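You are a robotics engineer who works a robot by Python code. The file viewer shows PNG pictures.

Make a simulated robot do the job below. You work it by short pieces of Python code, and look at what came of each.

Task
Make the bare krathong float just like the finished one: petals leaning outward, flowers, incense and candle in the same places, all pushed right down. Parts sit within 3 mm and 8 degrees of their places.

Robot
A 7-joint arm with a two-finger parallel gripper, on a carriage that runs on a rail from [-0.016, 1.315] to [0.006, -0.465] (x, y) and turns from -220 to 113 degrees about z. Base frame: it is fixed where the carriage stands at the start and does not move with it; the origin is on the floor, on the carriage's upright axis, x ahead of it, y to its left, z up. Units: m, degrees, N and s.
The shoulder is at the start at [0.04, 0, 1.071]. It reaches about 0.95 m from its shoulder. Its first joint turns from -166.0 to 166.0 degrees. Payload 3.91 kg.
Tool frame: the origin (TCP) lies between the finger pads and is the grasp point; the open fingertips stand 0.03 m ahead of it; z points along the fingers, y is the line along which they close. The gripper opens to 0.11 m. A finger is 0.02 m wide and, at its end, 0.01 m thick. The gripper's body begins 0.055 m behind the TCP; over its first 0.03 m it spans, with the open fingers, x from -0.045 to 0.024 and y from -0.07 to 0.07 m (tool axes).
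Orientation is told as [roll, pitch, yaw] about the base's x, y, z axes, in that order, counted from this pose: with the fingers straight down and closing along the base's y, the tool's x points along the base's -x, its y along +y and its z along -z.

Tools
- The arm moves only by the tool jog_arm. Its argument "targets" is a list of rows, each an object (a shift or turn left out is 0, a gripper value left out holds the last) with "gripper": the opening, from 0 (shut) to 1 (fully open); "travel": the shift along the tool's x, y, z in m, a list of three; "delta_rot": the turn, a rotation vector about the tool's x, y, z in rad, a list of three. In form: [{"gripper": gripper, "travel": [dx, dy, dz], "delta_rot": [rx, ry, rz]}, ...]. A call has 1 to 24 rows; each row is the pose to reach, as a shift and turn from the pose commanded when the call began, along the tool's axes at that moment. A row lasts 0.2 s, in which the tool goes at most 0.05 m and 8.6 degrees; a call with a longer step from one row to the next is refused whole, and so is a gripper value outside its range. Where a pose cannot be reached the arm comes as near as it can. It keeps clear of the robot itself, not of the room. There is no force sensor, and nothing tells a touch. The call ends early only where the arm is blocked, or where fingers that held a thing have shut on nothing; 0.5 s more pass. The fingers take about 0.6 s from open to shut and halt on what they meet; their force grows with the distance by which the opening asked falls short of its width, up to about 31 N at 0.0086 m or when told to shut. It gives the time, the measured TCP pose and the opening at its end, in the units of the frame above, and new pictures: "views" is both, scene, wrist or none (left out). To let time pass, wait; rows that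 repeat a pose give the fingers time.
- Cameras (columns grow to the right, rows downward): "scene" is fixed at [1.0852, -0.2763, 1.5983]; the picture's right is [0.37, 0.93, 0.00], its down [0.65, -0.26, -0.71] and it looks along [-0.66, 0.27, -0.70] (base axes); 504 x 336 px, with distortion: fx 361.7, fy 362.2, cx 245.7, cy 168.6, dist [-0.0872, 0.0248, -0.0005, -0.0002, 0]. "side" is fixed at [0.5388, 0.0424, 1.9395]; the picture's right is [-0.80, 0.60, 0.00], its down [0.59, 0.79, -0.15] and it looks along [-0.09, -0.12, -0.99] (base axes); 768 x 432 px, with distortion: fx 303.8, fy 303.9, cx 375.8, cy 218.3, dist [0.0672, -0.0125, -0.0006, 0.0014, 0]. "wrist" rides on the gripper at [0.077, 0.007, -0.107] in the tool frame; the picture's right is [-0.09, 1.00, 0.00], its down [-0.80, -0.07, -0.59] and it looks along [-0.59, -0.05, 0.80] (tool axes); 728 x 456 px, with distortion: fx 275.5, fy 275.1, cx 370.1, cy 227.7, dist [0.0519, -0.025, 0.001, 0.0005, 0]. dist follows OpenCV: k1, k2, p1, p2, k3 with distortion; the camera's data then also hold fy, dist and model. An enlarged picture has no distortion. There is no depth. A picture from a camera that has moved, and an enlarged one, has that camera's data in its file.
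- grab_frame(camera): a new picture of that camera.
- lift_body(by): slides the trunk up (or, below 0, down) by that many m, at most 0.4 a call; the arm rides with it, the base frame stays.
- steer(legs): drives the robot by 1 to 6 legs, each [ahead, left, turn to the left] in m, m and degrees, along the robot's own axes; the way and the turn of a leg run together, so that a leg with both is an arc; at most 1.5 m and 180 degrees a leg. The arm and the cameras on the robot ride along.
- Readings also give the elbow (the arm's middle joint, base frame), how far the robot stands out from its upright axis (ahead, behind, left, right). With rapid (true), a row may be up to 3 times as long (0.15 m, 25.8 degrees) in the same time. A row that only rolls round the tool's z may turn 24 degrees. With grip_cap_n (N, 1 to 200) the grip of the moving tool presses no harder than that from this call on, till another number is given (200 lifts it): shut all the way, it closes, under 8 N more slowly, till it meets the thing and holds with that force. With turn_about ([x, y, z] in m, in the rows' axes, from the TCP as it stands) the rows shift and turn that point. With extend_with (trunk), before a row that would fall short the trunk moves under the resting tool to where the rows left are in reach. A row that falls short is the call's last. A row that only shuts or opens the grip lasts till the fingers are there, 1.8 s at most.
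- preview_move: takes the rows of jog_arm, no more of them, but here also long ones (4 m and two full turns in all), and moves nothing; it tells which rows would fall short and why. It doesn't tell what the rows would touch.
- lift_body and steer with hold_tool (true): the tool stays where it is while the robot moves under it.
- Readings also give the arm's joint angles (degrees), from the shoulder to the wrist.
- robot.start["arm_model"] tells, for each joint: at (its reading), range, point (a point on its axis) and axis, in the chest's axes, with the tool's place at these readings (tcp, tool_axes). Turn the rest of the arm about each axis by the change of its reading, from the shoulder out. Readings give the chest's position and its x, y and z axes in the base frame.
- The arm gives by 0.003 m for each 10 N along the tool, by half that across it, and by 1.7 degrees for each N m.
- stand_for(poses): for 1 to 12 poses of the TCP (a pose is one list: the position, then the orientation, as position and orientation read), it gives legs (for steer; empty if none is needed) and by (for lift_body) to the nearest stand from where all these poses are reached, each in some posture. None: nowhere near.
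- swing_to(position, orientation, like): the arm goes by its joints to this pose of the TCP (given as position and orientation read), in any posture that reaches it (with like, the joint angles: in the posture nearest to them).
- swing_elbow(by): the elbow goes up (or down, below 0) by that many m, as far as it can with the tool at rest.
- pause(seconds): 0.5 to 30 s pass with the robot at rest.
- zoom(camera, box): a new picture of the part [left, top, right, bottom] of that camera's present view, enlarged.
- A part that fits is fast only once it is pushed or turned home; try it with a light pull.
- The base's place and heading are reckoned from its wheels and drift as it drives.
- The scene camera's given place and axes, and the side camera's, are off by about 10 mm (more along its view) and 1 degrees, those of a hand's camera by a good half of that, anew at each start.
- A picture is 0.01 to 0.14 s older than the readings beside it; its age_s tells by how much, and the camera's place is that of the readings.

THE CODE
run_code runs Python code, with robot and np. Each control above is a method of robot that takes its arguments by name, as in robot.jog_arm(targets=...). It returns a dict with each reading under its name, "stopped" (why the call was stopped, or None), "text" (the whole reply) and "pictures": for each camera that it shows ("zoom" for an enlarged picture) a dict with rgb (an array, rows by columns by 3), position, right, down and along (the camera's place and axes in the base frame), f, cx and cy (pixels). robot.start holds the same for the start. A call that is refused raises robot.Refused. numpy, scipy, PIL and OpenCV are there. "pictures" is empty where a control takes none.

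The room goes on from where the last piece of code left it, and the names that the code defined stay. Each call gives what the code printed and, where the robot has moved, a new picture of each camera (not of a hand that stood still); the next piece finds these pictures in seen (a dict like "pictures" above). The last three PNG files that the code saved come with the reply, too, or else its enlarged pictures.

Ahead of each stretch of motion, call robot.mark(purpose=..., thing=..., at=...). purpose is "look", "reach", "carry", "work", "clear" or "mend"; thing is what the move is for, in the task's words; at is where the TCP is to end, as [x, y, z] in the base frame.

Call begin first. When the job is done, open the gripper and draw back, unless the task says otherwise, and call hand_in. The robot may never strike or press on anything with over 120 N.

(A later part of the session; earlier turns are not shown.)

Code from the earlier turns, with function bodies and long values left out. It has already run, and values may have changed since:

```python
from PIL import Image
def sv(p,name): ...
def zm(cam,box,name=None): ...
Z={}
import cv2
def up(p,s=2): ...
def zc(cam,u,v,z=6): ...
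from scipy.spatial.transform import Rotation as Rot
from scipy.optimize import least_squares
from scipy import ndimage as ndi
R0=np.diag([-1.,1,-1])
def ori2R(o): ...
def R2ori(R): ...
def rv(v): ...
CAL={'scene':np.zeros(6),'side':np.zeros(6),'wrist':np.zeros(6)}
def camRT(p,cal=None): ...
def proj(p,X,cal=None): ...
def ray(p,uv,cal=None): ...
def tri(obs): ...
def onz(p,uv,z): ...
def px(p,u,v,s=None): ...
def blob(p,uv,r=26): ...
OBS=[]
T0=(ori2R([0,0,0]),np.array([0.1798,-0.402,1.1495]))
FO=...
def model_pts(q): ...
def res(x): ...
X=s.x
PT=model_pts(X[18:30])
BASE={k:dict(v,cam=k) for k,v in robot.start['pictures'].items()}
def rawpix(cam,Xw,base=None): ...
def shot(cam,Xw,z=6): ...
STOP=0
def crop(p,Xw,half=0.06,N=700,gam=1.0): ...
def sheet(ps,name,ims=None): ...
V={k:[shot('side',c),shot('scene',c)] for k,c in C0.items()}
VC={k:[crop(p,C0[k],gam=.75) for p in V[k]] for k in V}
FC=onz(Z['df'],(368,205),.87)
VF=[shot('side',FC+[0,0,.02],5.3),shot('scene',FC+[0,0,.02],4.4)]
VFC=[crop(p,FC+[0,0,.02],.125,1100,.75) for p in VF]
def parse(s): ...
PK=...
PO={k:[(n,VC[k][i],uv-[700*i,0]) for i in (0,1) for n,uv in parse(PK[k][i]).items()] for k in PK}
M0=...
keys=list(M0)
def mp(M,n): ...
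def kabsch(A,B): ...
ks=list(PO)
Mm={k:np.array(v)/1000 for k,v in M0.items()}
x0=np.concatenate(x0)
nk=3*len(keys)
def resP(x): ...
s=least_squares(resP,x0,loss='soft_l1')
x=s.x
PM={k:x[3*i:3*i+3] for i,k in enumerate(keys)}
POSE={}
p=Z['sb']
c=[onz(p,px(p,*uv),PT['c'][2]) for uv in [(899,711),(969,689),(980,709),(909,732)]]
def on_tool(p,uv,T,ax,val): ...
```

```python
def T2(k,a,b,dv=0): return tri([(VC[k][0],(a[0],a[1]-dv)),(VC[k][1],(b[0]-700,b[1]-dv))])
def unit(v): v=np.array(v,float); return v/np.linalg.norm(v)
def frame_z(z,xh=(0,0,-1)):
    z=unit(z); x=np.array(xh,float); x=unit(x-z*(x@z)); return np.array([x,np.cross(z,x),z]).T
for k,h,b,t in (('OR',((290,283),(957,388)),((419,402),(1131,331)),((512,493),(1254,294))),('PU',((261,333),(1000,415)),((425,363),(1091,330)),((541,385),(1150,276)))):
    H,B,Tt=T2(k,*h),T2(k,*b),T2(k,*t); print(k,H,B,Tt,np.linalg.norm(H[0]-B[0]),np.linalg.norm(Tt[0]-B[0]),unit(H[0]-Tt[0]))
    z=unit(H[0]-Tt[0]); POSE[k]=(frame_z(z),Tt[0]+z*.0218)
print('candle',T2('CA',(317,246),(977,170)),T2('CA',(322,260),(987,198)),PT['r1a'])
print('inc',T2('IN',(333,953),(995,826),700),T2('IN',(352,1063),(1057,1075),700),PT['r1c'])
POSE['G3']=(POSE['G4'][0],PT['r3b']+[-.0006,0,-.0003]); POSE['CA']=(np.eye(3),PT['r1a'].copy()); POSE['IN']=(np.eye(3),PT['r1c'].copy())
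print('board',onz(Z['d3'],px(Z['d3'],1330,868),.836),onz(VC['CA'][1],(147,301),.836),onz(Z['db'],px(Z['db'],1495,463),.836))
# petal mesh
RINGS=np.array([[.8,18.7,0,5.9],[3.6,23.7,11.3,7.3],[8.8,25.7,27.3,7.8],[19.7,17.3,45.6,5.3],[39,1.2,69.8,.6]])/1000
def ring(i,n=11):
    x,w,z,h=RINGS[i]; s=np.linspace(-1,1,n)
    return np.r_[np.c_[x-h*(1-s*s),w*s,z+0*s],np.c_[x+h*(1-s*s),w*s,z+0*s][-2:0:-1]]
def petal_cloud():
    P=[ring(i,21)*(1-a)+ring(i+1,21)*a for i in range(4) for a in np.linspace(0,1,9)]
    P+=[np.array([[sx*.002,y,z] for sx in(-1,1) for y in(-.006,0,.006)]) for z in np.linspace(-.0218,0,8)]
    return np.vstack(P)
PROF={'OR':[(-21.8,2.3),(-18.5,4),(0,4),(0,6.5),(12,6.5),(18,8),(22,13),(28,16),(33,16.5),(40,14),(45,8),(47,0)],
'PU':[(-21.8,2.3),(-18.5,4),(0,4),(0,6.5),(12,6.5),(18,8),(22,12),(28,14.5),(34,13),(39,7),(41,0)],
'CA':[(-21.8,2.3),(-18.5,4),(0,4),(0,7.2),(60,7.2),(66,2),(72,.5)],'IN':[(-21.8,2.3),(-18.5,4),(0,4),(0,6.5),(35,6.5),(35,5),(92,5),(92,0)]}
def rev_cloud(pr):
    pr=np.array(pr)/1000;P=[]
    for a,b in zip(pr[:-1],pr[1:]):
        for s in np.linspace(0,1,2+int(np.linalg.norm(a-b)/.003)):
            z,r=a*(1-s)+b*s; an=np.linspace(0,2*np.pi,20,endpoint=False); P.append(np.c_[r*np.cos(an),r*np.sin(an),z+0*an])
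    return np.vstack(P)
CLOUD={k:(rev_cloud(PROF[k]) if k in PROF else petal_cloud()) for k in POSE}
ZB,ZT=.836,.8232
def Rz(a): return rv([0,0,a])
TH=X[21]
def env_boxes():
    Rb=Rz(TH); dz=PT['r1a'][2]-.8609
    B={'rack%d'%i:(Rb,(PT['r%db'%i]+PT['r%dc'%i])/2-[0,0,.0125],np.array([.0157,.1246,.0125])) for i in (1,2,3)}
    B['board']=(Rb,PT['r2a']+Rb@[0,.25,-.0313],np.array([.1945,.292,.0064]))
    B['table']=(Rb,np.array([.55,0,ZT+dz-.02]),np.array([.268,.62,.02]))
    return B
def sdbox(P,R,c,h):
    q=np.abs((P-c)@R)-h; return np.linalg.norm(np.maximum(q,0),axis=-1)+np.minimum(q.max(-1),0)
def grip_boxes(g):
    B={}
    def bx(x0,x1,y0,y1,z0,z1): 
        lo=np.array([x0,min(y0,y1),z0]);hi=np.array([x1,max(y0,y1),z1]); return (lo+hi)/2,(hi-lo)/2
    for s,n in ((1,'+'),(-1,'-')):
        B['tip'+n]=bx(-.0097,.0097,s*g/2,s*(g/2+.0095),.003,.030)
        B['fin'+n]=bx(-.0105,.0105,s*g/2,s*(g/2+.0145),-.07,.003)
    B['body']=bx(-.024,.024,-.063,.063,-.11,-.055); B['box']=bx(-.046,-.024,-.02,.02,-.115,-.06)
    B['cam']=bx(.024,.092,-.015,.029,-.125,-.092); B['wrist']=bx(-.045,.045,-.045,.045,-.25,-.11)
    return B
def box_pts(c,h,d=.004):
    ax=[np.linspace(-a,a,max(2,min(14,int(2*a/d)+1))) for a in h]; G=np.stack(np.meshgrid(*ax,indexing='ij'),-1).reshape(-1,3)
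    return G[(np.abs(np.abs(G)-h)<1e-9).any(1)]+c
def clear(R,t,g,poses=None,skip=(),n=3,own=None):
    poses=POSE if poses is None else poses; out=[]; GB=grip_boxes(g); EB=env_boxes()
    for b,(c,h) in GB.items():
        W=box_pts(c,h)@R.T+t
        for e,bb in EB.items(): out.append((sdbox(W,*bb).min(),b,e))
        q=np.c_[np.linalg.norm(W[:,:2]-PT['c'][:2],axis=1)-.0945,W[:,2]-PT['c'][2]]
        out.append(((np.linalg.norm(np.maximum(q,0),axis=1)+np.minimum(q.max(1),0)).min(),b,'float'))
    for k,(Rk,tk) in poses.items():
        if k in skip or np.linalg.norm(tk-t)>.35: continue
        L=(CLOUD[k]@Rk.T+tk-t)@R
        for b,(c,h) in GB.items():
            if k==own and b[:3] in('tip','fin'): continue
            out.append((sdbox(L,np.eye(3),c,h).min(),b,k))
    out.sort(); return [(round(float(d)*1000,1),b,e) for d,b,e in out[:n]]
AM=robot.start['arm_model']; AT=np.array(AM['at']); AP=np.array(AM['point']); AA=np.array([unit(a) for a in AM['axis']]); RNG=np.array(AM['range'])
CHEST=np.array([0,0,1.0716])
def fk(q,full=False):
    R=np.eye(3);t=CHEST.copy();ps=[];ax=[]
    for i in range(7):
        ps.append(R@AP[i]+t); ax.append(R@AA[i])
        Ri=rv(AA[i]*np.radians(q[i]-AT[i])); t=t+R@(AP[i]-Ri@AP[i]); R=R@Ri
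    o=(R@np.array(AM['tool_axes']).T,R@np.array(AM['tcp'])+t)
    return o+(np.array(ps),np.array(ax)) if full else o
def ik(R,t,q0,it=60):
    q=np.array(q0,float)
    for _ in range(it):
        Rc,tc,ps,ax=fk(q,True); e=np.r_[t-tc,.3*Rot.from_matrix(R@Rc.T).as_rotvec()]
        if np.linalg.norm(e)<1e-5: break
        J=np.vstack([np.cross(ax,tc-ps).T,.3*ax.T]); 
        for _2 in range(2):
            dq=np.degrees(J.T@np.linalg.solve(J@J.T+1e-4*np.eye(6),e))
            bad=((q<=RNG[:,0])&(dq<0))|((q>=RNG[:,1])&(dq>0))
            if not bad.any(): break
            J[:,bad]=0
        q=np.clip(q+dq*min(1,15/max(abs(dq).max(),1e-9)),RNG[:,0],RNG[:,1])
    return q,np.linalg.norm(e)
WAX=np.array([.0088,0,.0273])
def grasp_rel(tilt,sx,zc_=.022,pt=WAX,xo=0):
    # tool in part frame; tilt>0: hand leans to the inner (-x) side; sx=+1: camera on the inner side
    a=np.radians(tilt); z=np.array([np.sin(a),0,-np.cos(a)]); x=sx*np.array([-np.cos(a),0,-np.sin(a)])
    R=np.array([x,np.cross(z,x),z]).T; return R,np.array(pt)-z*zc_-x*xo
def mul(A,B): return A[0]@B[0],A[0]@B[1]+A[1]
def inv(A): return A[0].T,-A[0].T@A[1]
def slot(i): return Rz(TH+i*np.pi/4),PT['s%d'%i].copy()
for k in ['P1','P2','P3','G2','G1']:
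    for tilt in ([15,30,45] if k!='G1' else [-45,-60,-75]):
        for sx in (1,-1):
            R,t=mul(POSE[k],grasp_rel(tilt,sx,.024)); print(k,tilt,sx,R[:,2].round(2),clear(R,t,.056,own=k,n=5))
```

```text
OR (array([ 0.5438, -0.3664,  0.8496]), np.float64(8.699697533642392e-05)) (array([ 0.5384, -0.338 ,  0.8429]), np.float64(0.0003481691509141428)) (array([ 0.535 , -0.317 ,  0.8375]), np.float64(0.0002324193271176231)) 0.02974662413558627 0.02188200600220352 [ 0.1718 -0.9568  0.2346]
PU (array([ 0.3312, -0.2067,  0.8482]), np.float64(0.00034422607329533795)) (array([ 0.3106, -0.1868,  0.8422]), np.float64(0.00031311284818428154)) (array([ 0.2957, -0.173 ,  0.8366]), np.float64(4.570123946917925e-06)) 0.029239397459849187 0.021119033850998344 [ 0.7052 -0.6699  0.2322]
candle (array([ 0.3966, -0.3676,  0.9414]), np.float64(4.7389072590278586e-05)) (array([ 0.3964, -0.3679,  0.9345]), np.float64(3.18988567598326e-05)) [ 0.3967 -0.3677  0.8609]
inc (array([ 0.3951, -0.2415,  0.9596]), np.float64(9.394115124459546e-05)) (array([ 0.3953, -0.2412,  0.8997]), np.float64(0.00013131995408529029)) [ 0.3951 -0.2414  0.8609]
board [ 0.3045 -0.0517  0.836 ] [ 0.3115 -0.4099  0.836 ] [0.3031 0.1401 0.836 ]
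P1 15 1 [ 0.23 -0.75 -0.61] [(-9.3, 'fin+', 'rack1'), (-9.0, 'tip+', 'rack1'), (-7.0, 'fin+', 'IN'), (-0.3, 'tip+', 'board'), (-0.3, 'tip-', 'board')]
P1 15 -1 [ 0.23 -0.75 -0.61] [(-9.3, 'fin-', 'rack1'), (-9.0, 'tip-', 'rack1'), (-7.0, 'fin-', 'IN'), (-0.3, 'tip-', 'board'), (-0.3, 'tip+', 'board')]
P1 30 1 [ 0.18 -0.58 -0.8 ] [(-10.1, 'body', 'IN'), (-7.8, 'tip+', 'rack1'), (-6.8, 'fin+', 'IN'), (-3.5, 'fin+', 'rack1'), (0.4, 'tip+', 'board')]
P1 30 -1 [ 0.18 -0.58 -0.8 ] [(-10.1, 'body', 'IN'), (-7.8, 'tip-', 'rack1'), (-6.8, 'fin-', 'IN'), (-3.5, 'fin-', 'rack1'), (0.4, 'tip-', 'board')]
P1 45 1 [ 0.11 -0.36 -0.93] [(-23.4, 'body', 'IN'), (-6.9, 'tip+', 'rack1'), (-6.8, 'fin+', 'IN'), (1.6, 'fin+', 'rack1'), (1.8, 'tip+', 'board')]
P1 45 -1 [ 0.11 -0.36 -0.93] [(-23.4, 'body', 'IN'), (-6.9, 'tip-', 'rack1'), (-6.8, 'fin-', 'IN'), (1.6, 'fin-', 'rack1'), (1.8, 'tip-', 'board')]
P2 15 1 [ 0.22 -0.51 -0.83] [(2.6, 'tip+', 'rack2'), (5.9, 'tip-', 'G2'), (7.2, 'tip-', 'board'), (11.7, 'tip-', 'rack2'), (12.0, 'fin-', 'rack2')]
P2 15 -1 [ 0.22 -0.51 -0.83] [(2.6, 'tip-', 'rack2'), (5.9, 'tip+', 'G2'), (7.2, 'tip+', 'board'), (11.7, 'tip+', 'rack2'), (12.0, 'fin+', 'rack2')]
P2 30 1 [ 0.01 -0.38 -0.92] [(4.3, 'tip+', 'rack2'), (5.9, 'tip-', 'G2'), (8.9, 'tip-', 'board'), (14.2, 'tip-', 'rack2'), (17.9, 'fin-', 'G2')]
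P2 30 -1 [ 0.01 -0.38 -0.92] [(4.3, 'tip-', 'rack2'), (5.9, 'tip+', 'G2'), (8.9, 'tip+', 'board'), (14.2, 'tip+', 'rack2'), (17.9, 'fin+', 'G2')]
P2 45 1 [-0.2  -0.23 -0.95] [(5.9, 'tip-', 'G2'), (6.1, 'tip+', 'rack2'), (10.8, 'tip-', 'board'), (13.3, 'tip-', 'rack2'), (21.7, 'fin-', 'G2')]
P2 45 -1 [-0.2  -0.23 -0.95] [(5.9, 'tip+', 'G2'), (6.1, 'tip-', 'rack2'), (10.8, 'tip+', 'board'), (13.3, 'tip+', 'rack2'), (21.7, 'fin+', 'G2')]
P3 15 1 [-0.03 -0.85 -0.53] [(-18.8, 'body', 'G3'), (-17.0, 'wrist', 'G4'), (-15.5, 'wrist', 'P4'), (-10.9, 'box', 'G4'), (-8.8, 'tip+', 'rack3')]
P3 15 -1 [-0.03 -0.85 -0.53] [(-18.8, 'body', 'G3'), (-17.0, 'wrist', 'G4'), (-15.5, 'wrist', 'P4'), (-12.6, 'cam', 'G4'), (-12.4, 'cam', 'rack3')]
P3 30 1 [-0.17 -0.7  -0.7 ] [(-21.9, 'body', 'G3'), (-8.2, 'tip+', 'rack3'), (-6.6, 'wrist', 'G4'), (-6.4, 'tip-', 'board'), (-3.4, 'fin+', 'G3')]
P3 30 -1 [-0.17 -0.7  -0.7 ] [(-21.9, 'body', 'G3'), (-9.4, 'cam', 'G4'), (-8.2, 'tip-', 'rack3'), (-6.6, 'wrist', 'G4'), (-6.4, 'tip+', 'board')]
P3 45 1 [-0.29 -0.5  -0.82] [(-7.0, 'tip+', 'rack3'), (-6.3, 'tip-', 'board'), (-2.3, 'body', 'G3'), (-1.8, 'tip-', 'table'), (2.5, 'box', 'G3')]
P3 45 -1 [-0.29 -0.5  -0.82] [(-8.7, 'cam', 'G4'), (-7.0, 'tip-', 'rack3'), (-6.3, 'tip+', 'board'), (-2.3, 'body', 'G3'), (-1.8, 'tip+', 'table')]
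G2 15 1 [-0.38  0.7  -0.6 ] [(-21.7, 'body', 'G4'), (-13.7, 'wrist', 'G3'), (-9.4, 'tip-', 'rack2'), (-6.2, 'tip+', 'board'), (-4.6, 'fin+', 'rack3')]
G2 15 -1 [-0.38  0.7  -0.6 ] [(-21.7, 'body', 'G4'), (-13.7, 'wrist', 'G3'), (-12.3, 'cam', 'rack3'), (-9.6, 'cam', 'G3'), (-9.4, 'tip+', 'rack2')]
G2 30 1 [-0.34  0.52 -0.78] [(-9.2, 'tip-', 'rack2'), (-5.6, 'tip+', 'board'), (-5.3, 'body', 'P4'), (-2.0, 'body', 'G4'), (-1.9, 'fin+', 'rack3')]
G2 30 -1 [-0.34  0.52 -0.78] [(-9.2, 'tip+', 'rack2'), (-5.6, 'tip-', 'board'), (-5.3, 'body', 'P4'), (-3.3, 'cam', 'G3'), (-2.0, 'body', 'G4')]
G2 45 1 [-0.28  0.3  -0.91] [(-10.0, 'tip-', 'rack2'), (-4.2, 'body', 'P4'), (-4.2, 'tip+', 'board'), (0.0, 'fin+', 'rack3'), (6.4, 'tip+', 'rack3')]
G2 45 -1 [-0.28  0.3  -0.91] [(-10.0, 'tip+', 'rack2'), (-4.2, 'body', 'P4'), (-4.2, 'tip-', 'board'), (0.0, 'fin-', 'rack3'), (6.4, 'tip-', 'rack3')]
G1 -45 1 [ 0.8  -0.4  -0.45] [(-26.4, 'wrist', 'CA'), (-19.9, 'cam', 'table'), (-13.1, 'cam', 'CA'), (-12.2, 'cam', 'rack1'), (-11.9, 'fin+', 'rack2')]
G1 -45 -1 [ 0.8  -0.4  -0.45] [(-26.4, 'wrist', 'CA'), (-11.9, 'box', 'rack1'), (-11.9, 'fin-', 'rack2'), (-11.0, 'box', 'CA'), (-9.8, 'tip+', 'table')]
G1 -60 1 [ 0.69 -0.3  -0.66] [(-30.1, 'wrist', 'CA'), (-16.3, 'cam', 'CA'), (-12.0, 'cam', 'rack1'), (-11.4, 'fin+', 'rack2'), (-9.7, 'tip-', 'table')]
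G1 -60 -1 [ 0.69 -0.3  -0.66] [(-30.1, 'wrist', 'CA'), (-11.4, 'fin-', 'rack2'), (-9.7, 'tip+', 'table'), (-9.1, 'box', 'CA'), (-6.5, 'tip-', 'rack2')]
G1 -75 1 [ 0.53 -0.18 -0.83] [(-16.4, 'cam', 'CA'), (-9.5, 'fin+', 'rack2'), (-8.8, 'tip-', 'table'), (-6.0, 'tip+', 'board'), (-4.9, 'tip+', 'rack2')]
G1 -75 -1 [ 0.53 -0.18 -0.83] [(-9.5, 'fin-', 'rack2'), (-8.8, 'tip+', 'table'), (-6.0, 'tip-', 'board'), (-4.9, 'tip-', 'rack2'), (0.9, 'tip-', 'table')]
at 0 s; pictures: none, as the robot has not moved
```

```python
SH0=dict(w0=18.7,w1=23.7,w2=25.7,w3=17.3,w4=1.3,x1=2.3,x2=6.9,x3=17.0,x4=35.3,z1=11.4,z2=27.6,z3=46.3,z4=71.3,h0=5.9,h1=7.3,h2=7.8,h3=5.3,h4=.8,si=.61,fi=.76,so=.6,fo=.76,sr=.135,tw=6.05,tt=2.0,ew=3.4,et=1.5,tz=17.2,tl=21.8)
def loft(rings,cap0=True,cap1=True):
    n=len(rings[0]);Vv=np.vstack(rings);F=[]
    for i in range(len(rings)-1):
        for j in range(n): F.append([i*n+j,i*n+(j+1)%n,(i+1)*n+(j+1)%n,(i+1)*n+j])
    if cap0: F.append(list(range(n))[::-1])
    if cap1: F.append([(len(rings)-1)*n+j for j in range(n)])
    return Vv,F
def petal_VF(S):
    rs=[]
    for i in range(5):
        x=S.get('x%d'%i,0);z=S.get('z%d'%i,0);w=S['w%d'%i];h=S['h%d'%i]
        c=[(0,-1),(S['fo'],-S['so']),(1,-S['sr']),(1,S['sr']),(S['fo'],S['so']),(0,1),(-S['fi'],S['si']),(-1,0),(-S['fi'],-S['si'])]
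        rs.append(np.array([[x+h*a,w*b,z] for a,b in c]))
    V1,F1=loft(rs)
    rect=lambda a,b,z: np.array([[a,-b,z],[a,b,z],[-a,b,z],[-a,-b,z]])
    V2,F2=loft([rect(S['et'],S['ew'],-S['tl']),rect(S['tt'],S['tw'],-S['tz']),rect(S['tt'],S['tw'],0)])
    return np.vstack([V1,V2])/1000,F1+[[i+len(V1) for i in f] for f in F2]
def mk_mesh(Vv,F,marked=()):
    E={}
    for fi,f in enumerate(F):
        for a,b in zip(f,f[1:]+f[:1]): E.setdefault((min(a,b),max(a,b)),[]).append(fi)
    return dict(V=Vv,F=F,E=E,T=np.array([[f[0],f[i],f[i+1]] for f in F for i in range(1,len(f)-1)]),marked=set(marked))
def petal_mesh(S):
    return mk_mesh(*petal_VF(S),[(i*9+j,(i+1)*9+j) for i in range(4) for j in (2,3,6,7)])
def box_tris(R,c,h):
    rect=lambda z: np.array([[1,-1,z],[1,1,z],[-1,1,z],[-1,-1,z]])*h
    m=mk_mesh(*loft([rect(-1),rect(1)])); return (m['V']@R.T+c)[m['T']]
def occluders(tool=None,g=None,skip=(),others=True):
    T=[box_tris(*b) for k,b in env_boxes().items() if k!='table']
    an=np.linspace(0,2*np.pi,24,endpoint=False); m=mk_mesh(*loft([np.c_[.0945*np.cos(an),.0945*np.sin(an),z+0*an] for z in(-.039,0)])); T.append((m['V']+PT['c'])[m['T']])
    if tool is not None: T+=[box_tris(tool[0],tool[0]@c+tool[1],h+.0004) for k,(c,h) in grip_boxes(g).items() if k!='cam']
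    if others:
        for k,(R,t) in POSE.items():
            if k not in skip and k in MESH: T.append((MESH[k]['V']@R.T+t)[MESH[k]['T']])
    return np.vstack(T)
def hidden(P,o,T,eps=.0006):
    D=o-P; L=np.linalg.norm(D,axis=1); D=D/L[:,None]
    e1=T[:,1]-T[:,0];e2=T[:,2]-T[:,0]; s=o-T[:,0]; n=np.cross(e1,e2)
    a=D@n.T; a[np.abs(a)<1e-14]=1e-14
    tt=(s*n).sum(1)[None]/a; u=(D@np.cross(s,e2).T)/a; v=(D@np.cross(e1,s).T)/a
    return ((u>=0)&(v>=0)&(u+v<=1)&(tt>0)&(tt<L[:,None]-eps)).any(1)
def samples(m,pose,p,occ=None,step=.0015,zmax=1,zmin=-1):
    R,t=pose; W=m['V']@R.T+t; o=camRT(p)[1]
    fr=[]
    for f in m['F']:
        Q=W[f]-W[f].mean(0); fr.append(np.cross(Q,np.roll(Q,-1,0)).sum(0)@(o-W[f].mean(0))>0)
    A=[];B=[];S=[]
    for (a,b),fs in m['E'].items():
        k=sum(fr[i] for i in fs)
        if k==1 or (k==2 and (a,b) in m['marked']):
            n=max(1,int(np.linalg.norm(W[a]-W[b])/(step*(.5 if m['V'][a,2]<0 else 1))))
            for s in (np.arange(n)+.5)/n: A.append(a);B.append(b);S.append(s)
    A,B,S=np.array(A),np.array(B),np.array(S)[:,None]; P=W[A]*(1-S)+W[B]*S
    T=W[m['T']] if occ is None else np.vstack([W[m['T']],occ])
    uv=proj(p,P); H,Wd=p['rgb'].shape[:2]; zz=((P-t)@R)[:,2]
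    d=proj(p,W[B])-proj(p,W[A]); L=np.linalg.norm(d,axis=1)
    ok=(uv[:,0]>4)&(uv[:,0]<Wd-5)&(uv[:,1]>4)&(uv[:,1]<H-5)&(zz<zmax)&(zz>zmin)&(L>1e-3)
    if 'skipz' in m: ok&=~((zz>m['skipz'][0])&(zz<m['skipz'][1]))
    ok[ok]=~hidden(P[ok],o,T)
    nr=np.c_[-d[:,1],d[:,0]]/np.maximum(L,1e-9)[:,None]
    return A[ok],B[ok],S[ok],uv[ok],nr[ok]
def snap(p,uv,nr,r):
    if '_g' not in p: p['_g']=cv2.GaussianBlur((255*(p['rgb']/255.)**.7).astype(np.float32),(0,0),.7)
    s=np.arange(-r-1,r+1.01,.25); Q=uv[:,None]+nr[:,None]*s[None,:,None]
    I=np.stack([ndi.map_coordinates(p['_g'][...,c],[Q[...,1],Q[...,0]],order=1,mode='nearest') for c in range(3)],-1)
    G=np.linalg.norm(I[:,6:]-I[:,:-6],axis=2); s=s[3:-3]
    pk=np.zeros_like(G); pk[:,1:-1]=G[:,1:-1]*((G[:,1:-1]>=G[:,:-2])&(G[:,1:-1]>=G[:,2:]))
    j=np.clip((np.sqrt(pk)*np.exp(-.5*(s/r)**2)).argmax(1),1,len(s)-2); i=np.arange(len(j))
    a,b,c=G[i,j-1],G[i,j],G[i,j+1]; off=s[j]+.25*np.clip(.5*(a-c)/np.minimum(a-2*b+c,-1e-6),-1,1)
    return uv+nr*off[:,None],pk[i,j]>7
def fit_pose(m,pose,ps,occ=None,rs=(2.5,1.5,.8,.5,.5),zmax=.064,prior=(.2,.01),zmin=-1,vb=True):
    R,t=pose
    for rmm in rs:
        D=[]
        for p in ps:
            A,B,S,uv,nr=samples(m,(R,t),p,occ,zmax=zmax,zmin=zmin)
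            if len(A)==0: continue
            k=p['f']/np.linalg.norm(t-camRT(p)[1])/1000
            q,ok=snap(p,uv,nr,max(1.2,rmm*k)); D.append((p,(m['V'][A]*(1-S)+m['V'][B]*S)[ok],q[ok],nr[ok],np.hypot(.2,.08*k)))
        def f(x):
            R2=R@rv(x[:3]);t2=t+R@x[3:]
            return np.concatenate([((proj(p,P@R2.T+t2)-q)*n).sum(1)/sg for p,P,q,n,sg in D]+[x[:3]/prior[0],x[3:]/prior[1]])
        s=least_squares(f,np.zeros(6),loss='soft_l1' if rmm>1 else 'cauchy',f_scale=1.5,x_scale=[1,1,1,.03,.03,.03]); R,t=R@rv(s.x[:3]),t+R@s.x[3:]
    if vb: print('  fit n',[len(d[1]) for d in D],'med',np.median(abs(s.fun)).round(2),'inl',(abs(s.fun)<2).mean().round(2))
    return R,t
def overlay(p,m,pose,Xw=None,half=.06,N=700,occ=None,gam=.75,extra=(),zmax=1):
    q=crop(p,pose[1]+pose[0]@[.005,0,.02] if Xw is None else Xw,half,N,gam); im=q['rgb'].copy()
    if m is not None:
        for u,v in samples(m,pose,q,occ,zmax=zmax)[3]: cv2.circle(im,(int(u*16),int(v*16)),20,(0,255,255),-1,cv2.LINE_AA,4)
    for P in extra:
        for u,v in proj(q,P): cv2.circle(im,(int(u*16),int(v*16)),20,(255,0,0),-1,cv2.LINE_AA,4)
    return im
fix=(rv([0,np.radians(2.3),0]),np.array([.0008,0,0]))
PET=['P1','P2','P3','P4','G1','G2','G3','G4']
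for k in PET: POSE[k]=mul(POSE[k],fix)
SH=dict(SH0); MESH={k:petal_mesh(SH) for k in PET}
def fit_shape(items,SH,its=3):
    sk=list(SH); items=[list(i) for i in items]
    for it in range(its):
        m=petal_mesh(SH);D=[]
        for j,(pose,ps,occ) in enumerate(items):
            for p in ps:
                A,B,S,uv,nr=samples(m,pose,p,occ,zmax=.064)
                if len(A)==0: continue
                k=p['f']/np.linalg.norm(pose[1]-camRT(p)[1])/1000
                q,ok=snap(p,uv,nr,max(1.5,.7*k)); D.append((j,p,A[ok],B[ok],S[ok],q[ok],nr[ok],np.hypot(.2,.05*k)))
        n=len(sk)
        def f(x):
            Vv=petal_VF(dict(zip(sk,x[:n])))[0]; Ws=[]
            for j,((R,t),_,_) in enumerate(items): d=x[n+6*j:n+6*j+6]; Ws.append(Vv@(R@rv(d[:3]/30)).T+t+d[3:]/1000)
            return np.concatenate([((proj(p,Ws[j][A]*(1-S)+Ws[j][B]*S)-q)*nr).sum(1)/sg for j,p,A,B,S,q,nr,sg in D]+[(x[:n]-np.array([SH0[k] for k in sk]))/np.array([.05 if k[0] in'sf' else 1 for k in sk])])
        s=least_squares(f,np.r_[[SH[k] for k in sk],np.zeros(6*len(items))],loss='soft_l1',max_nfev=15); SH=dict(zip(sk,s.x[:n]))
        for j,itx in enumerate(items): d=s.x[n+6*j:n+6*j+6]; itx[0]=(itx[0][0]@rv(d[:3]/30),itx[0][1]+d[3:]/1000)
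        print('shape med',np.median(abs(s.fun)).round(2),(abs(s.fun)<2).mean().round(2))
    return SH,[i[0] for i in items]
for k in PET: POSE[k]=fit_pose(MESH[k],POSE[k],V[k],occluders(skip=[k]),rs=(1.5,.8))
ITEMS=[[POSE[k],V[k],occluders(skip=[k])] for k in PET]
SH,ps=fit_shape(ITEMS,SH)
for k,p,i in zip(PET,ps,ITEMS): POSE[k]=p; i[0]=p; MESH[k]=petal_mesh(SH); print(k,p[1],p[0][:,2])
print({k:round(float(v),2) for k,v in SH.items()})
Image.fromarray(np.vstack([np.hstack([overlay(p,MESH[k],POSE[k],N=500,occ=occluders(skip=[k])) for k in ('P1','G1','G3') for p in [V[k][i]]]) for i in (0,1)])).save('a.png')
```

```text
fit n [282, 279] med 0.82 inl 0.8
  fit n [268, 290] med 0.83 inl 0.88
  fit n [219, 269] med 0.91 inl 0.84
  fit n [219, 216] med 1.35 inl 0.64
  fit n [276, 278] med 1.09 inl 0.7
  fit n [288, 281] med 1.01 inl 0.79
  fit n [222, 191] med 1.66 inl 0.56
  fit n [203, 179] med 1.36 inl 0.6
shape med 0.56 0.91
shape med 0.52 0.93
shape med 0.54 0.93
P1 [ 0.4519 -0.2936  0.844 ] [-0.2706  0.8911  0.3642]
P2 [ 0.5415 -0.2539  0.8512] [-0.4225  0.6091  0.6712]
P3 [ 0.6596 -0.391   0.8449] [-0.1201  0.9446  0.3056]
P4 [ 0.6116 -0.1755  0.8612] [ 0.0316 -0.0026  0.9995]
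G1 [ 0.5324 -0.4465  0.8314] [-0.8014  0.5249 -0.2868]
G2 [ 0.5357 -0.1415  0.8448] [ 0.3858 -0.8562  0.3436]
G3 [ 0.6131 -0.3018  0.861 ] [ 0.0327 -0.002   0.9995]
G4 [ 0.6124 -0.2388  0.861 ] [ 0.0347 -0.0011  0.9994]
{'w0': 18.83, 'w1': 23.74, 'w2': 25.74, 'w3': 17.73, 'w4': 1.23, 'x1': 2.12, 'x2': 7.18, 'x3': 16.27, 'x4': 34.83, 'z1': 11.91, 'z2': 27.64, 'z3': 45.56, 'z4': 71.7, 'h0': 6.21, 'h1': 6.64, 'h2': 6.65, 'h3': 4.98, 'h4': 1.71, 'si': 0.6, 'fi': 0.79, 'so': 0.61, 'fo': 0.79, 'sr': 0.12, 'tw': 5.77, 'tt': 1.94, 'ew': 3.35, 'et': 2.01, 'tz': 17.82, 'tl': 21.53}
at 0 s; pictures: a.png
```

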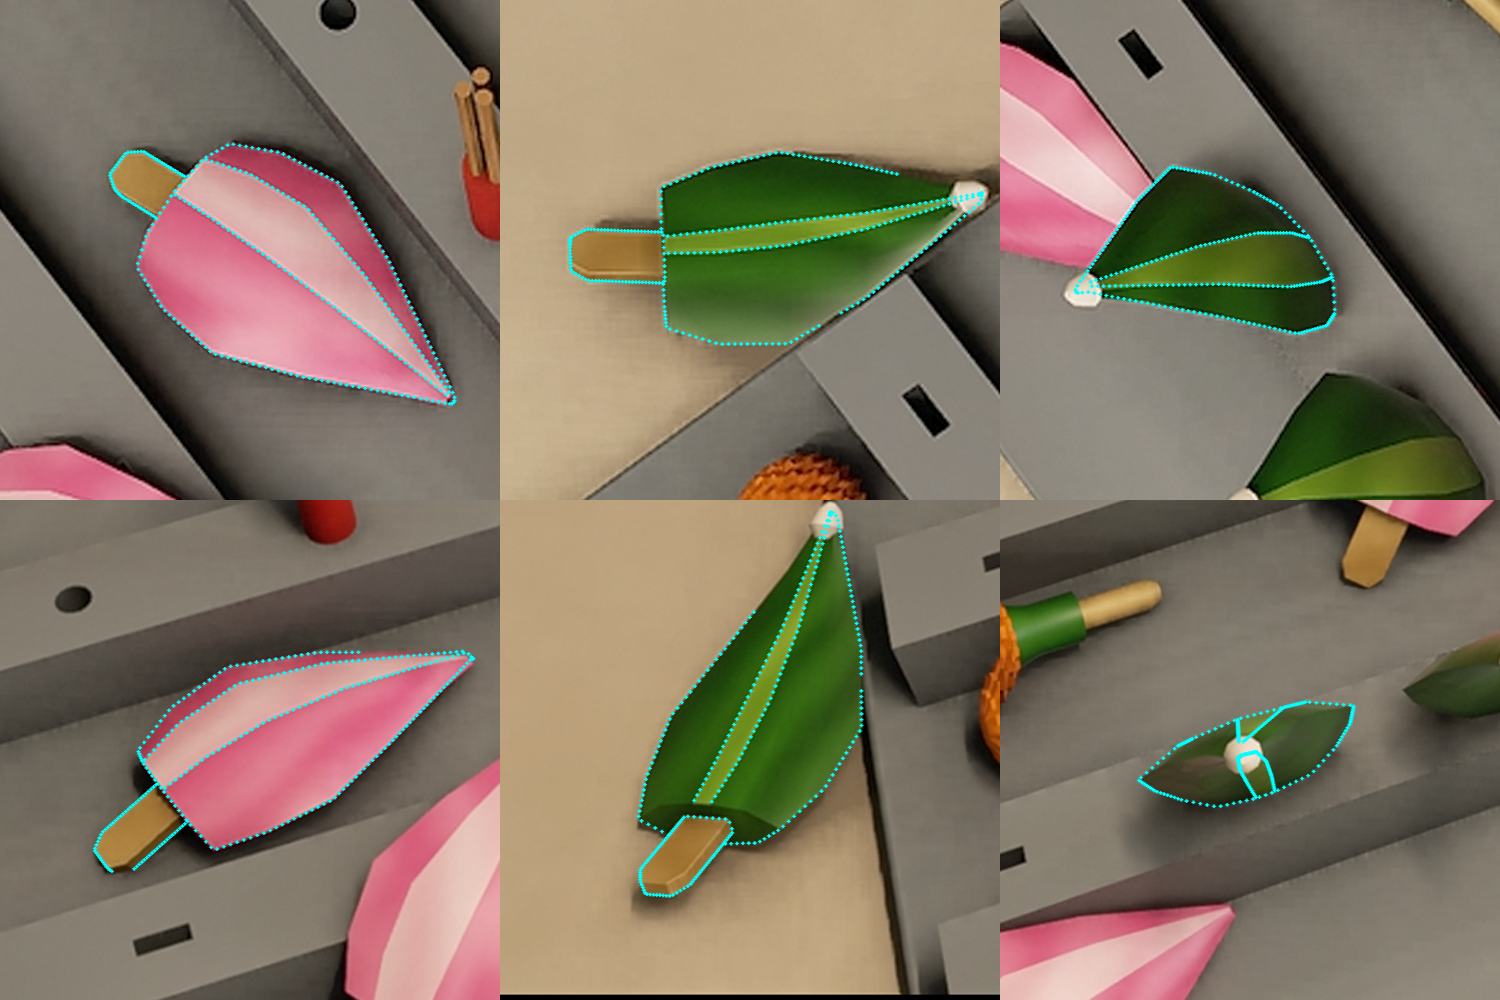

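```python
from scipy.spatial.transform import Slerp
WAX=np.array([SH['x2'],0,SH['z2']])/1000
def grasp_rel(tilt,sx,zc_=.022,pt=None,xo=0):
    pt=WAX if pt is None else pt
    a=np.radians(tilt); z=np.array([np.sin(a),0,-np.cos(a)]); x=sx*np.array([-np.cos(a),0,-np.sin(a)])
    R=np.array([x,np.cross(z,x),z]).T; return R,np.array(pt)-z*zc_-x*xo
CMD=(R0.copy(),np.array([0.1797,-0.402,1.1497])); GAP=.11; LAST=robot.start; LOG={}
def sh(T,d): return T[0],T[1]+np.array(d,float)
def back(T,d): return T[0],T[1]-T[0][:,2]*d
def ang(A,B): return np.degrees(np.linalg.norm(Rot.from_matrix(A.T@B).as_rotvec()))
def plan(wps,start=None,g0=None,blend=1.5):
    # wps: (pose, gap or None, speed m/s)
    cur=start or CMD; g=GAP if g0 is None else g0; ts=[0];Rs=[cur[0]];Ps=[cur[1]];Gs=[g]
    for T,gg,v in wps:
        g=g if gg is None else gg
        d=max(np.linalg.norm(T[1]-Ps[-1])/min(.047,v*.2),ang(Rs[-1],T[0])/8.2,abs(g-Gs[-1])/.035,.3)
        ts.append(ts[-1]+d);Rs.append(T[0]);Ps.append(T[1]);Gs.append(g)
    sl=Slerp(ts,Rot.from_matrix(Rs));Ps=np.array(Ps); n=int(np.ceil(ts[-1]+blend)); out=[]
    for c in np.linspace(-blend/2,ts[-1]+blend/2,n+1)[1:]:
        s=np.clip(c+np.linspace(-blend/2,blend/2,15),0,ts[-1])
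        out.append((sl(s).mean().as_matrix(),np.array([np.interp(s,ts,Ps[:,i]).mean() for i in range(3)]),float(np.interp(s,ts,Gs).mean())))
    return out
def rows_of(path,base):
    return [{'gripper':float(np.clip(round(g/.11,5),0,1)),'travel':(base[0].T@(t-base[1])).tolist(),'delta_rot':Rot.from_matrix(base[0].T@R).as_rotvec().tolist()} for R,t,g in path]
def status(r):
    global LAST,STOP,CHEST
    LAST=r; STOP+=1; CHEST=np.array([0,0,r['chest position'][2]]) if abs(r['chest position'][2]-CHEST[2])>.002 else CHEST
    e=np.array(r['position'])-CMD[1]; a=np.degrees(Rot.from_matrix(ori2R(r['orientation'])@CMD[0].T).as_rotvec())
    LOG[STOP]=(CMD,r['position'],r['orientation'],r['joint angles'],r['finger_gap'])
    print('stop',STOP,'t',r['clock'],'stopped',r['stopped'],'pos',r['position'],'err mm',(e*1000).round(1),'deg',a.round(2),'gap',r['finger_gap'],'q',r['joint angles'],'chest',r['chest position'][2])
def run(path,**kw):
    global CMD,GAP
    n=len(path); k=int(np.ceil(n/24)); idx=np.linspace(0,n,k+1).astype(int)
    for a,b in zip(idx[:-1],idx[1:]):
        r=robot.jog_arm(targets=rows_of(path[a:b],CMD),**kw); CMD=path[b-1][:2]; GAP=path[b-1][2]; status(r)
        if r['stopped']: print(r['text']); raise RuntimeError('stopped')
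    return r
def go(*wps,blend=1.5,**kw): return run(plan(wps,blend=blend),**kw)
def grip(g,**kw): return run([(CMD[0],CMD[1],g)],**kw)
def mark(p,th,T): robot.mark(purpose=p,thing=th,at=[round(float(v),4) for v in T[1]])
def check(path,held=None,own=None,gap=None,n=2):
    q=np.array(LAST['joint angles']); worst={}; emax=0
    for i,(R,t,g) in enumerate(path):
        q,e=ik(R,t,q); emax=max(emax,e)
        for d,b,o in clear(R,t,g if gap is None else gap,skip=[held[0]] if held else (),own=own,n=4):
            if d<worst.get((b,o),(99,))[0]: worst[(b,o)]=(d,i)
        if held:
            Rk,tk=mul((R,t),held[1]); W=CLOUD[held[0]][::3]@Rk.T+tk
            from scipy.spatial import cKDTree
            tr=cKDTree(W)
            for k,(Ro,to) in POSE.items():
                if k!=held[0] and np.linalg.norm(to-tk)<.2:
                    d=round(float(tr.query(CLOUD[k][::3]@Ro.T+to)[0].min())*1000,1)
                    if d<worst.get(('held',k),(99,))[0]: worst[('held',k)]=(d,i)
    print('rows',len(path),'ik err',round(emax,4),'q',q.round(0),sorted([(v,k) for k,v in worst.items()])[:n+3])
def wbase():
    p=robot.grab_frame(camera='wrist')['pictures']['wrist']; p['cam']='wrist'; p['stop']=STOP; BASE['wrist']=p; return p
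Tg=mul(POSE['G3'],grasp_rel(0,1,.018)); Tp=sh(Tg,[0,0,.04])
path=plan([(sh(Tg,[0,0,.10]),.06,.22),(Tp,None,.1)]); check(path)
print(robot.preview_move(targets=rows_of(path,CMD))['text'])
mark('reach','green petal',Tg); run(path)
```

```text
rows 16 ik err 0.0 q [ 16.  54. -22.  64.  19.  67. -38.] [((12.8, 15), ('tip+', 'G4')), ((16.6, 15), ('tip-', 'G3')), ((16.8, 15), ('tip+', 'G3')), ((29.4, 15), ('fin+', 'G4'))]
every row is in reach
stop 1 t 3.6 stopped None pos [0.6215, -0.3009, 0.9461] err mm [-0.3  0.9 -0.3] deg [ 0.16 -0.17 -0.09] gap 0.0609 q [16.0, 53.4, -21.7, 64.7, 18.2, 66.7, -38.0] chest 1.0712
at 4 s; pictures: scene, wrist, side
```

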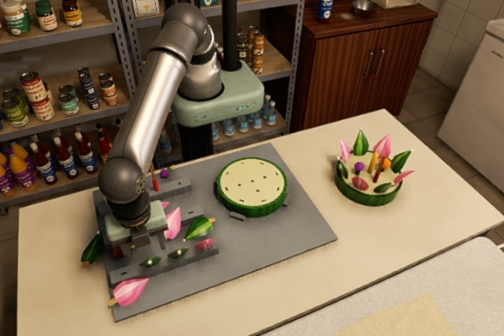

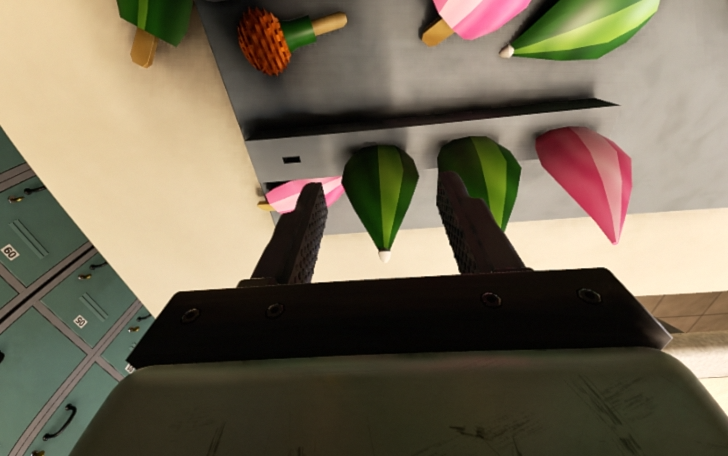

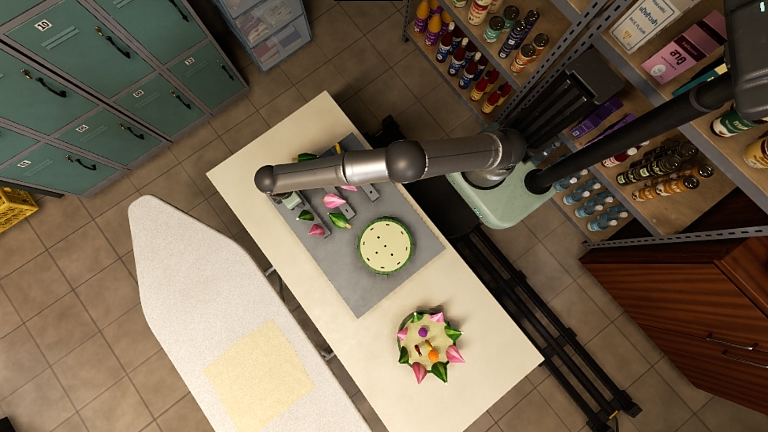

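```python
w0=BASE['wrist']; wb=wbase()
def nomcam(p): camRT(p); return p['_R'],np.array(p['position'])
HE0=mul(inv(T0),nomcam(w0)); HE1=mul(inv(CMD),nomcam(wb)); HE2=mul(inv((ori2R(LAST['orientation']),np.array(LAST['position']))),nomcam(wb))
print(HE0[1],HE1[1],HE2[1],ang(HE0[0],HE1[0]),ang(HE0[0],HE2[0]))
W1={k:shot('wrist',POSE[k][1]+POSE[k][0]@[.008,0,.025],2.6) for k in ('G3','G4','P4','G2')}
W1['r3a']=shot('wrist',PT['r3a'],4)
S1=shot('scene',CMD[1]+[0,0,-.03],5)
def padpts(T,g): return np.array([[sx*.0095,sy*g/2,z] for sx in(-1,1) for sy in(-1,1) for z in (.0298,.025,.02,.01,0)])@T[0].T+T[1]
occ=occluders(CMD,.06,skip=['G3'])
sheet(None,'a.png',[overlay(W1['G3'],MESH['G3'],POSE['G3'],occ=occ,half=.055,extra=[padpts(CMD,.06),[PT['r3a']]],gam=.6),overlay(S1,MESH['G3'],POSE['G3'],CMD[1]+[0,0,-.03],occ=occ,extra=[padpts(CMD,.06)],gam=.6)])
for k in ('G3','G4','P4','G2'):
    R,t=fit_pose(MESH[k],POSE[k],[W1[k]],occluders(CMD,.06,skip=[k]),rs=(4,3,2,1,.5,.5)); print(k,(t-POSE[k][1])*1000,np.degrees(Rot.from_matrix(R@POSE[k][0].T).as_rotvec()))
```

```text
[ 0.0768  0.0057 -0.1069] [ 0.0761  0.0078 -0.1073] [ 0.0755  0.0071 -0.1078] 0.22479720716451645 0.12806901896092412
  fit n [193] med 0.31 inl 1.0
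G3 [ 6.5855  2.2603 -2.236 ] [-0.1405  0.0611 -0.3137]
  fit n [151] med 0.47 inl 0.97
G4 [ 6.6091  2.543  -1.9548] [-0.0615 -0.1381 -0.1612]
  fit n [191] med 0.43 inl 0.97
P4 [ 6.7646  2.6085 -2.3444] [-0.0791 -0.1345  0.0098]
  fit n [] med 0.0 inl 1.0
G2 [  0.155   12.9987 -17.4371] [ 25.6574 -18.8912  -1.7636]
at 4 s; pictures: a.png
```

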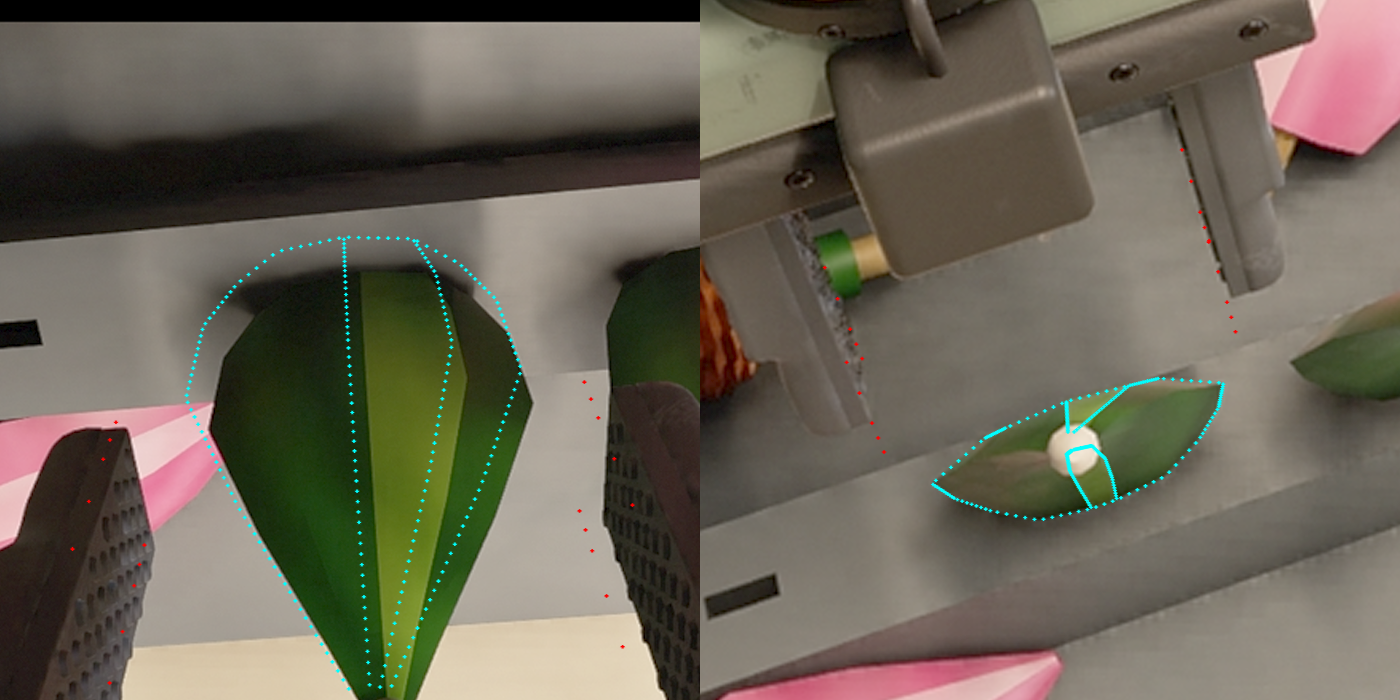

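```python
qa=crop(W1['G3'],POSE['G3'][1]+POSE['G3'][0]@[.005,0,.02],.055,700); qb=crop(S1,CMD[1]+[0,0,-.03],.06,700)
FO+=[(qa,np.array([127,428]),1,-1,.0605,CMD,2.),(qa,np.array([156,548]),-1,-1,.0605,CMD,3.),(qa,np.array([611,387]),1,1,.0605,CMD,2.),(qa,np.array([604,522]),-1,1,.0605,CMD,4.),(qb,np.array([172,424]),-1,-1,.0605,CMD,2.5),(qb,np.array([531,297]),-1,1,.0605,CMD,2.5)]
for p in list(Z.values())+[w0]: p['stop']=0
TOOL={0:T0,1:CMD}; DEL={}
HEN=(Rot.from_matrix([HE0[0],HE1[0]]).mean().as_matrix(),np.array([.077,.007,-.107]))
def tool_at(s,cal=None):
    R,t=TOOL[s] if s in TOOL else LOG[s][0]; d=(cal or CAL).get(s)
    return (R,t) if d is None else (rv(d[:3])@R,t+d[3:])
def camRT(p,cal=None):
    c=(cal or CAL)[p['cam']]
    if p['cam']=='wrist': R,t=mul(tool_at(p['stop'],cal),HEN)
    else:
        if '_R' not in p:
            U,_,Vt=np.linalg.svd(np.array([p['right'],p['down'],p['along']]).T); p['_R']=U@Vt
        R,t=p['_R'],np.array(p['position'])
    return R@rv(c[:3]), t+R@c[3:]
p=W1['r3a']; b=blob(p,proj(p,PT['r3a']+[.0066,.001,-.002]),60); print(b); OBS.append(('r3a',p,b))
def BA(vb=True):
    global X,PT,TH,PADW,PADZ,PADD
    stops=sorted({o[1]['stop'] for o in OBS if o[1]['cam']=='wrist'}|{o[0]['stop'] for o in FO})
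    def un(x):
        cal={'scene':x[0:6],'side':x[6:12],'wrist':x[12:18]}
        for i,s in enumerate(stops): cal[s]=x[33+6*i:39+6*i]
        return cal
    def res(x):
        cal=un(x); P=model_pts(x[18:30]); w,zt,dd=x[30:33]
        r=[(proj(p,P[n],cal)-b)/0.2 for n,p,b in OBS]
        for p,uv,sx,sy,g,_,s in FO:
            R,t=tool_at(p['stop'],cal); r.append((proj(p,t+R@np.array([sx*w,sy*(g+dd)/2,zt]),cal)-uv)/s)
        for c,k in (('scene',1),('side',1),('wrist',.6)): r.append(cal[c]/(k*np.array([.012,.012,.012,.008,.008,.015])))
        for s in stops: r.append(cal[s]/np.array([.002]*3+[.0005]*3))
        r.append([(w-.01)/.001,(zt-.03)/.001,dd/.003,(x[28]-.11)/.0001])
        return np.concatenate(r)
    x0=np.r_[X[:32],0,np.zeros(6*len(stops))]; s=least_squares(res,x0,loss='soft_l1'); X=s.x
    CAL.update({k:v.copy() for k,v in un(X).items()}); PT=model_pts(X[18:30]); TH=X[21]; PADW,PADZ,PADD=X[30:33]
    if vb:
        print(X[:18].reshape(3,6)); print(X[18:33]); print({k:(np.degrees(CAL[k][:3]).round(2),(CAL[k][3:]*1000).round(2)) for k in stops}); print('max res',abs(s.fun[:2*len(OBS)]).max(),s.fun[2*len(OBS):2*len(OBS)+2*len(FO)].round(1))
PTo=dict(PT); BA()
def simil(PTo,PT):
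    A=np.array([PTo[k] for k in PT]);B=np.array([PT[k] for k in PT]); sc=np.linalg.norm(B-B.mean(0))/np.linalg.norm(A-A.mean(0)); R,t=kabsch(A*sc,B); return sc,R,t
sc,Rs,ts=simil(PTo,PT); print(sc)
for k in POSE: POSE[k]=(Rs@POSE[k][0],Rs@POSE[k][1]*sc+ts)
for k in SH:
    if k[0] not in 'sf': SH[k]*=sc; SH0[k]=SH[k]
ZB=(Rs@np.array([.6,-.2,.836])*sc+ts)[2]; ZT=(Rs@np.array([.3,-.6,.8232])*sc+ts)[2]; print(ZB,ZT)
def env_boxes():
    Rb=Rz(TH)
    B={'rack%d'%i:(Rb,(PT['r%db'%i]+PT['r%dc'%i])/2-[0,0,.0125],np.array([.016,.1262,.0125])) for i in (1,2,3)}
    B['board']=(Rb,PT['r2a']+Rb@[0,.238,-.0313],np.array([.1975,.279,.0063]))
    B['table']=(Rb,np.array([.555,0,ZT-.02]),np.array([.272,.62,.02]))
    return B
for k in PET:
    MESH[k]=petal_mesh(SH); POSE[k]=fit_pose(MESH[k],POSE[k],V[k],occluders(skip=[k]),rs=(1,.5),vb=False)
for k in ('G3','G4','P4'):
    R,t=fit_pose(MESH[k],POSE[k],[W1[k]],occluders(CMD,.06,skip=[k]),rs=(3,2,1,.5,.5)); print(k,(t-POSE[k][1])*1000,np.degrees(Rot.from_matrix(R@POSE[k][0].T).as_rotvec()))
```

```text
[384.5818 254.676 ]
[[-0.007   0.0115 -0.0049  0.0075  0.0016 -0.0006]
 [ 0.0031  0.0027  0.0101 -0.003   0.001   0.0071]
 [-0.0014 -0.0136 -0.0021 -0.0037 -0.0003  0.0011]]
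[ 0.4753  0.0097  0.8722  0.0101  0.075   0.038   0.3991 -0.368   0.8582  0.0099  0.11    0.064   0.0097  0.0299  0.0022]
{0: (array([-0.03,  0.01, -0.09]), array([-0.17, -0.22,  0.19])), 1: (array([ 0.06, -0.01,  0.02]), array([ 0.15,  0.21, -0.17]))}
max res 0.6988843634088937 [ 0.   0.5 -0.3  0.   0.4 -0.5 -0.1  0.1 -0.   0.6  0.4  0.8 -0.3 -0.7  0.7 -0.4 -0.1  0.6 -1.   0.3 -0.5 -1.5  0.  -0.8  0.7  0.4]
1.0135118162820989
0.8329023007885737 0.8199776542903803
  fit n [193] med 0.66 inl 0.93
G3 [-1.447   0.1073 -0.4882] [-0.0458  3.634   0.0782]
  fit n [177] med 0.42 inl 0.97
G4 [-0.3051  0.351   0.0213] [-0.1145 -0.0294  0.0951]
  fit n [213] med 0.42 inl 0.99
P4 [-0.4747  0.3353 -0.3715] [-0.1896 -0.0822  0.2322]
at 4 s; pictures: none, as the robot has not moved
```

```python
POSE['G3']=(POSE['G4'][0],POSE['G4'][1]-PT['r3c']+PT['r3b'])
ITEMS=[[POSE[k],V[k],occluders(skip=[k])] for k in PET]
for k in ('G3','G4','P4'):
    occ=occluders(CMD,.062,skip=[k]); ITEMS.append([fit_pose(MESH[k],POSE[k],[W1[k]],occ,rs=(1,.5),vb=False),[W1[k]],occ])
SH,ps=fit_shape(ITEMS,SH)
for i,p in zip(ITEMS,ps): i[0]=p
for k,p in zip(PET,ps): POSE[k]=p; MESH[k]=petal_mesh(SH); print(k,p[1],p[0][:,2])
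print({k:round(float(v),2) for k,v in SH.items()})
def mesh_cloud(m,d=.0025):
    P=[]
    for a,b,c in m['V'][m['T']]:
        n=int(max(np.linalg.norm(a-b),np.linalg.norm(a-c),np.linalg.norm(b-c))/d)+1
        P+=[a+(b-a)*i/n+(c-a)*j/n for i in range(n+1) for j in range(n+1-i)]
    P=np.array(P); _,ix=np.unique(np.round(P/.002),axis=0,return_index=True); return np.vstack([m['V'],P[ix]])
cl=mesh_cloud(MESH['P1']); print(len(cl))
for k in PET: CLOUD[k]=cl
PROF['CA']=[(-22,2.3),(-18.5,4),(0,4),(0,7.2),(68,7.2),(74.5,2),(82,.5)]; PROF['IN']=[(-22,2.3),(-18.5,4),(0,4),(0,6.5),(39.5,6.5),(39.5,5),(100,5),(100,0)]
for k in ('CA','IN'): CLOUD[k]=rev_cloud(PROF[k])
WAX=np.array([SH['x2'],0,SH['z2']])/1000
pw=ps[8]; wc=pw[0]@WAX+pw[1]; print('w centre in tool',mul(inv(tool_at(STOP)),(pw[0],wc))[1]*1000)
def to_cmd(Tact):
    A=tool_at(STOP); return CMD[0]@A[0].T@Tact[0], Tact[1]+CMD[1]-A[1]
Rg=Rz(TH)@grasp_rel(0,1)[0]; Tg=to_cmd((Rg,wc+[0,-.0003,.018]))
path=plan([(sh(Tg,[0,0,.024]),.053,.05),(Tg,None,.04)]); check(path)
mark('reach','green petal',Tg); run(path)
wbase(); pa=shot('wrist',wc,2.6); pb=shot('scene',wc)
sheet(None,'a.png',[overlay(p,MESH['G3'],POSE['G3'],occ=occluders(CMD,.055,skip=['G3']),gam=.6) for p in (pa,pb)])
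```

```text
shape med 0.51 0.94
shape med 0.52 0.94
shape med 0.52 0.94
P1 [ 0.4553 -0.2931  0.841 ] [-0.2689  0.8925  0.3621]
P2 [ 0.5462 -0.2531  0.8483] [-0.4228  0.6112  0.6691]
P3 [ 0.6655 -0.3923  0.8419] [-0.1197  0.9455  0.3028]
P4 [ 0.6174 -0.1738  0.8584] [ 0.035  -0.0025  0.9994]
G1 [ 0.5365 -0.4482  0.8283] [-0.8007  0.5268 -0.2852]
G2 [ 0.5406 -0.1391  0.8418] [ 0.3835 -0.8581  0.3415]
G3 [ 0.6186 -0.3018  0.8582] [ 0.035  -0.0015  0.9994]
G4 [ 0.6181 -0.2379  0.8582] [ 0.0374 -0.0009  0.9993]
{'w0': 19.07, 'w1': 24.07, 'w2': 26.07, 'w3': 18.03, 'w4': 1.22, 'x1': 2.11, 'x2': 7.21, 'x3': 16.32, 'x4': 35.07, 'z1': 12.11, 'z2': 28.06, 'z3': 46.11, 'z4': 72.84, 'h0': 6.27, 'h1': 6.68, 'h2': 6.69, 'h3': 5.06, 'h4': 1.83, 'si': 0.6, 'fi': 0.79, 'so': 0.61, 'fo': 0.79, 'sr': 0.12, 'tw': 5.85, 'tt': 1.96, 'ew': 3.33, 'et': 2.0, 'tz': 18.14, 'tl': 21.83}
1909
w centre in tool [-6.8494 -0.2966 60.162 ]
rows 7 ik err 0.0 q [ 16.  56. -21.  66.  20.  61. -39.] [((0.0, 4), ('tip+', 'G3')), ((0.8, 4), ('tip-', 'G3')), ((2.2, 4), ('tip+', 'G4')), ((3.8, 6), ('fin+', 'G4'))]
stop 2 t 5.3 stopped None pos [0.6268, -0.3015, 0.9035] err mm [ 0.2  0.6 -0.5] deg [ 0.26 -0.11  0.14] gap 0.0532 q [16.7, 56.2, -20.2, 66.1, 19.4, 60.9, -38.9] chest 1.0712
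at 5 s; pictures: scene, wrist, side, a.png
```

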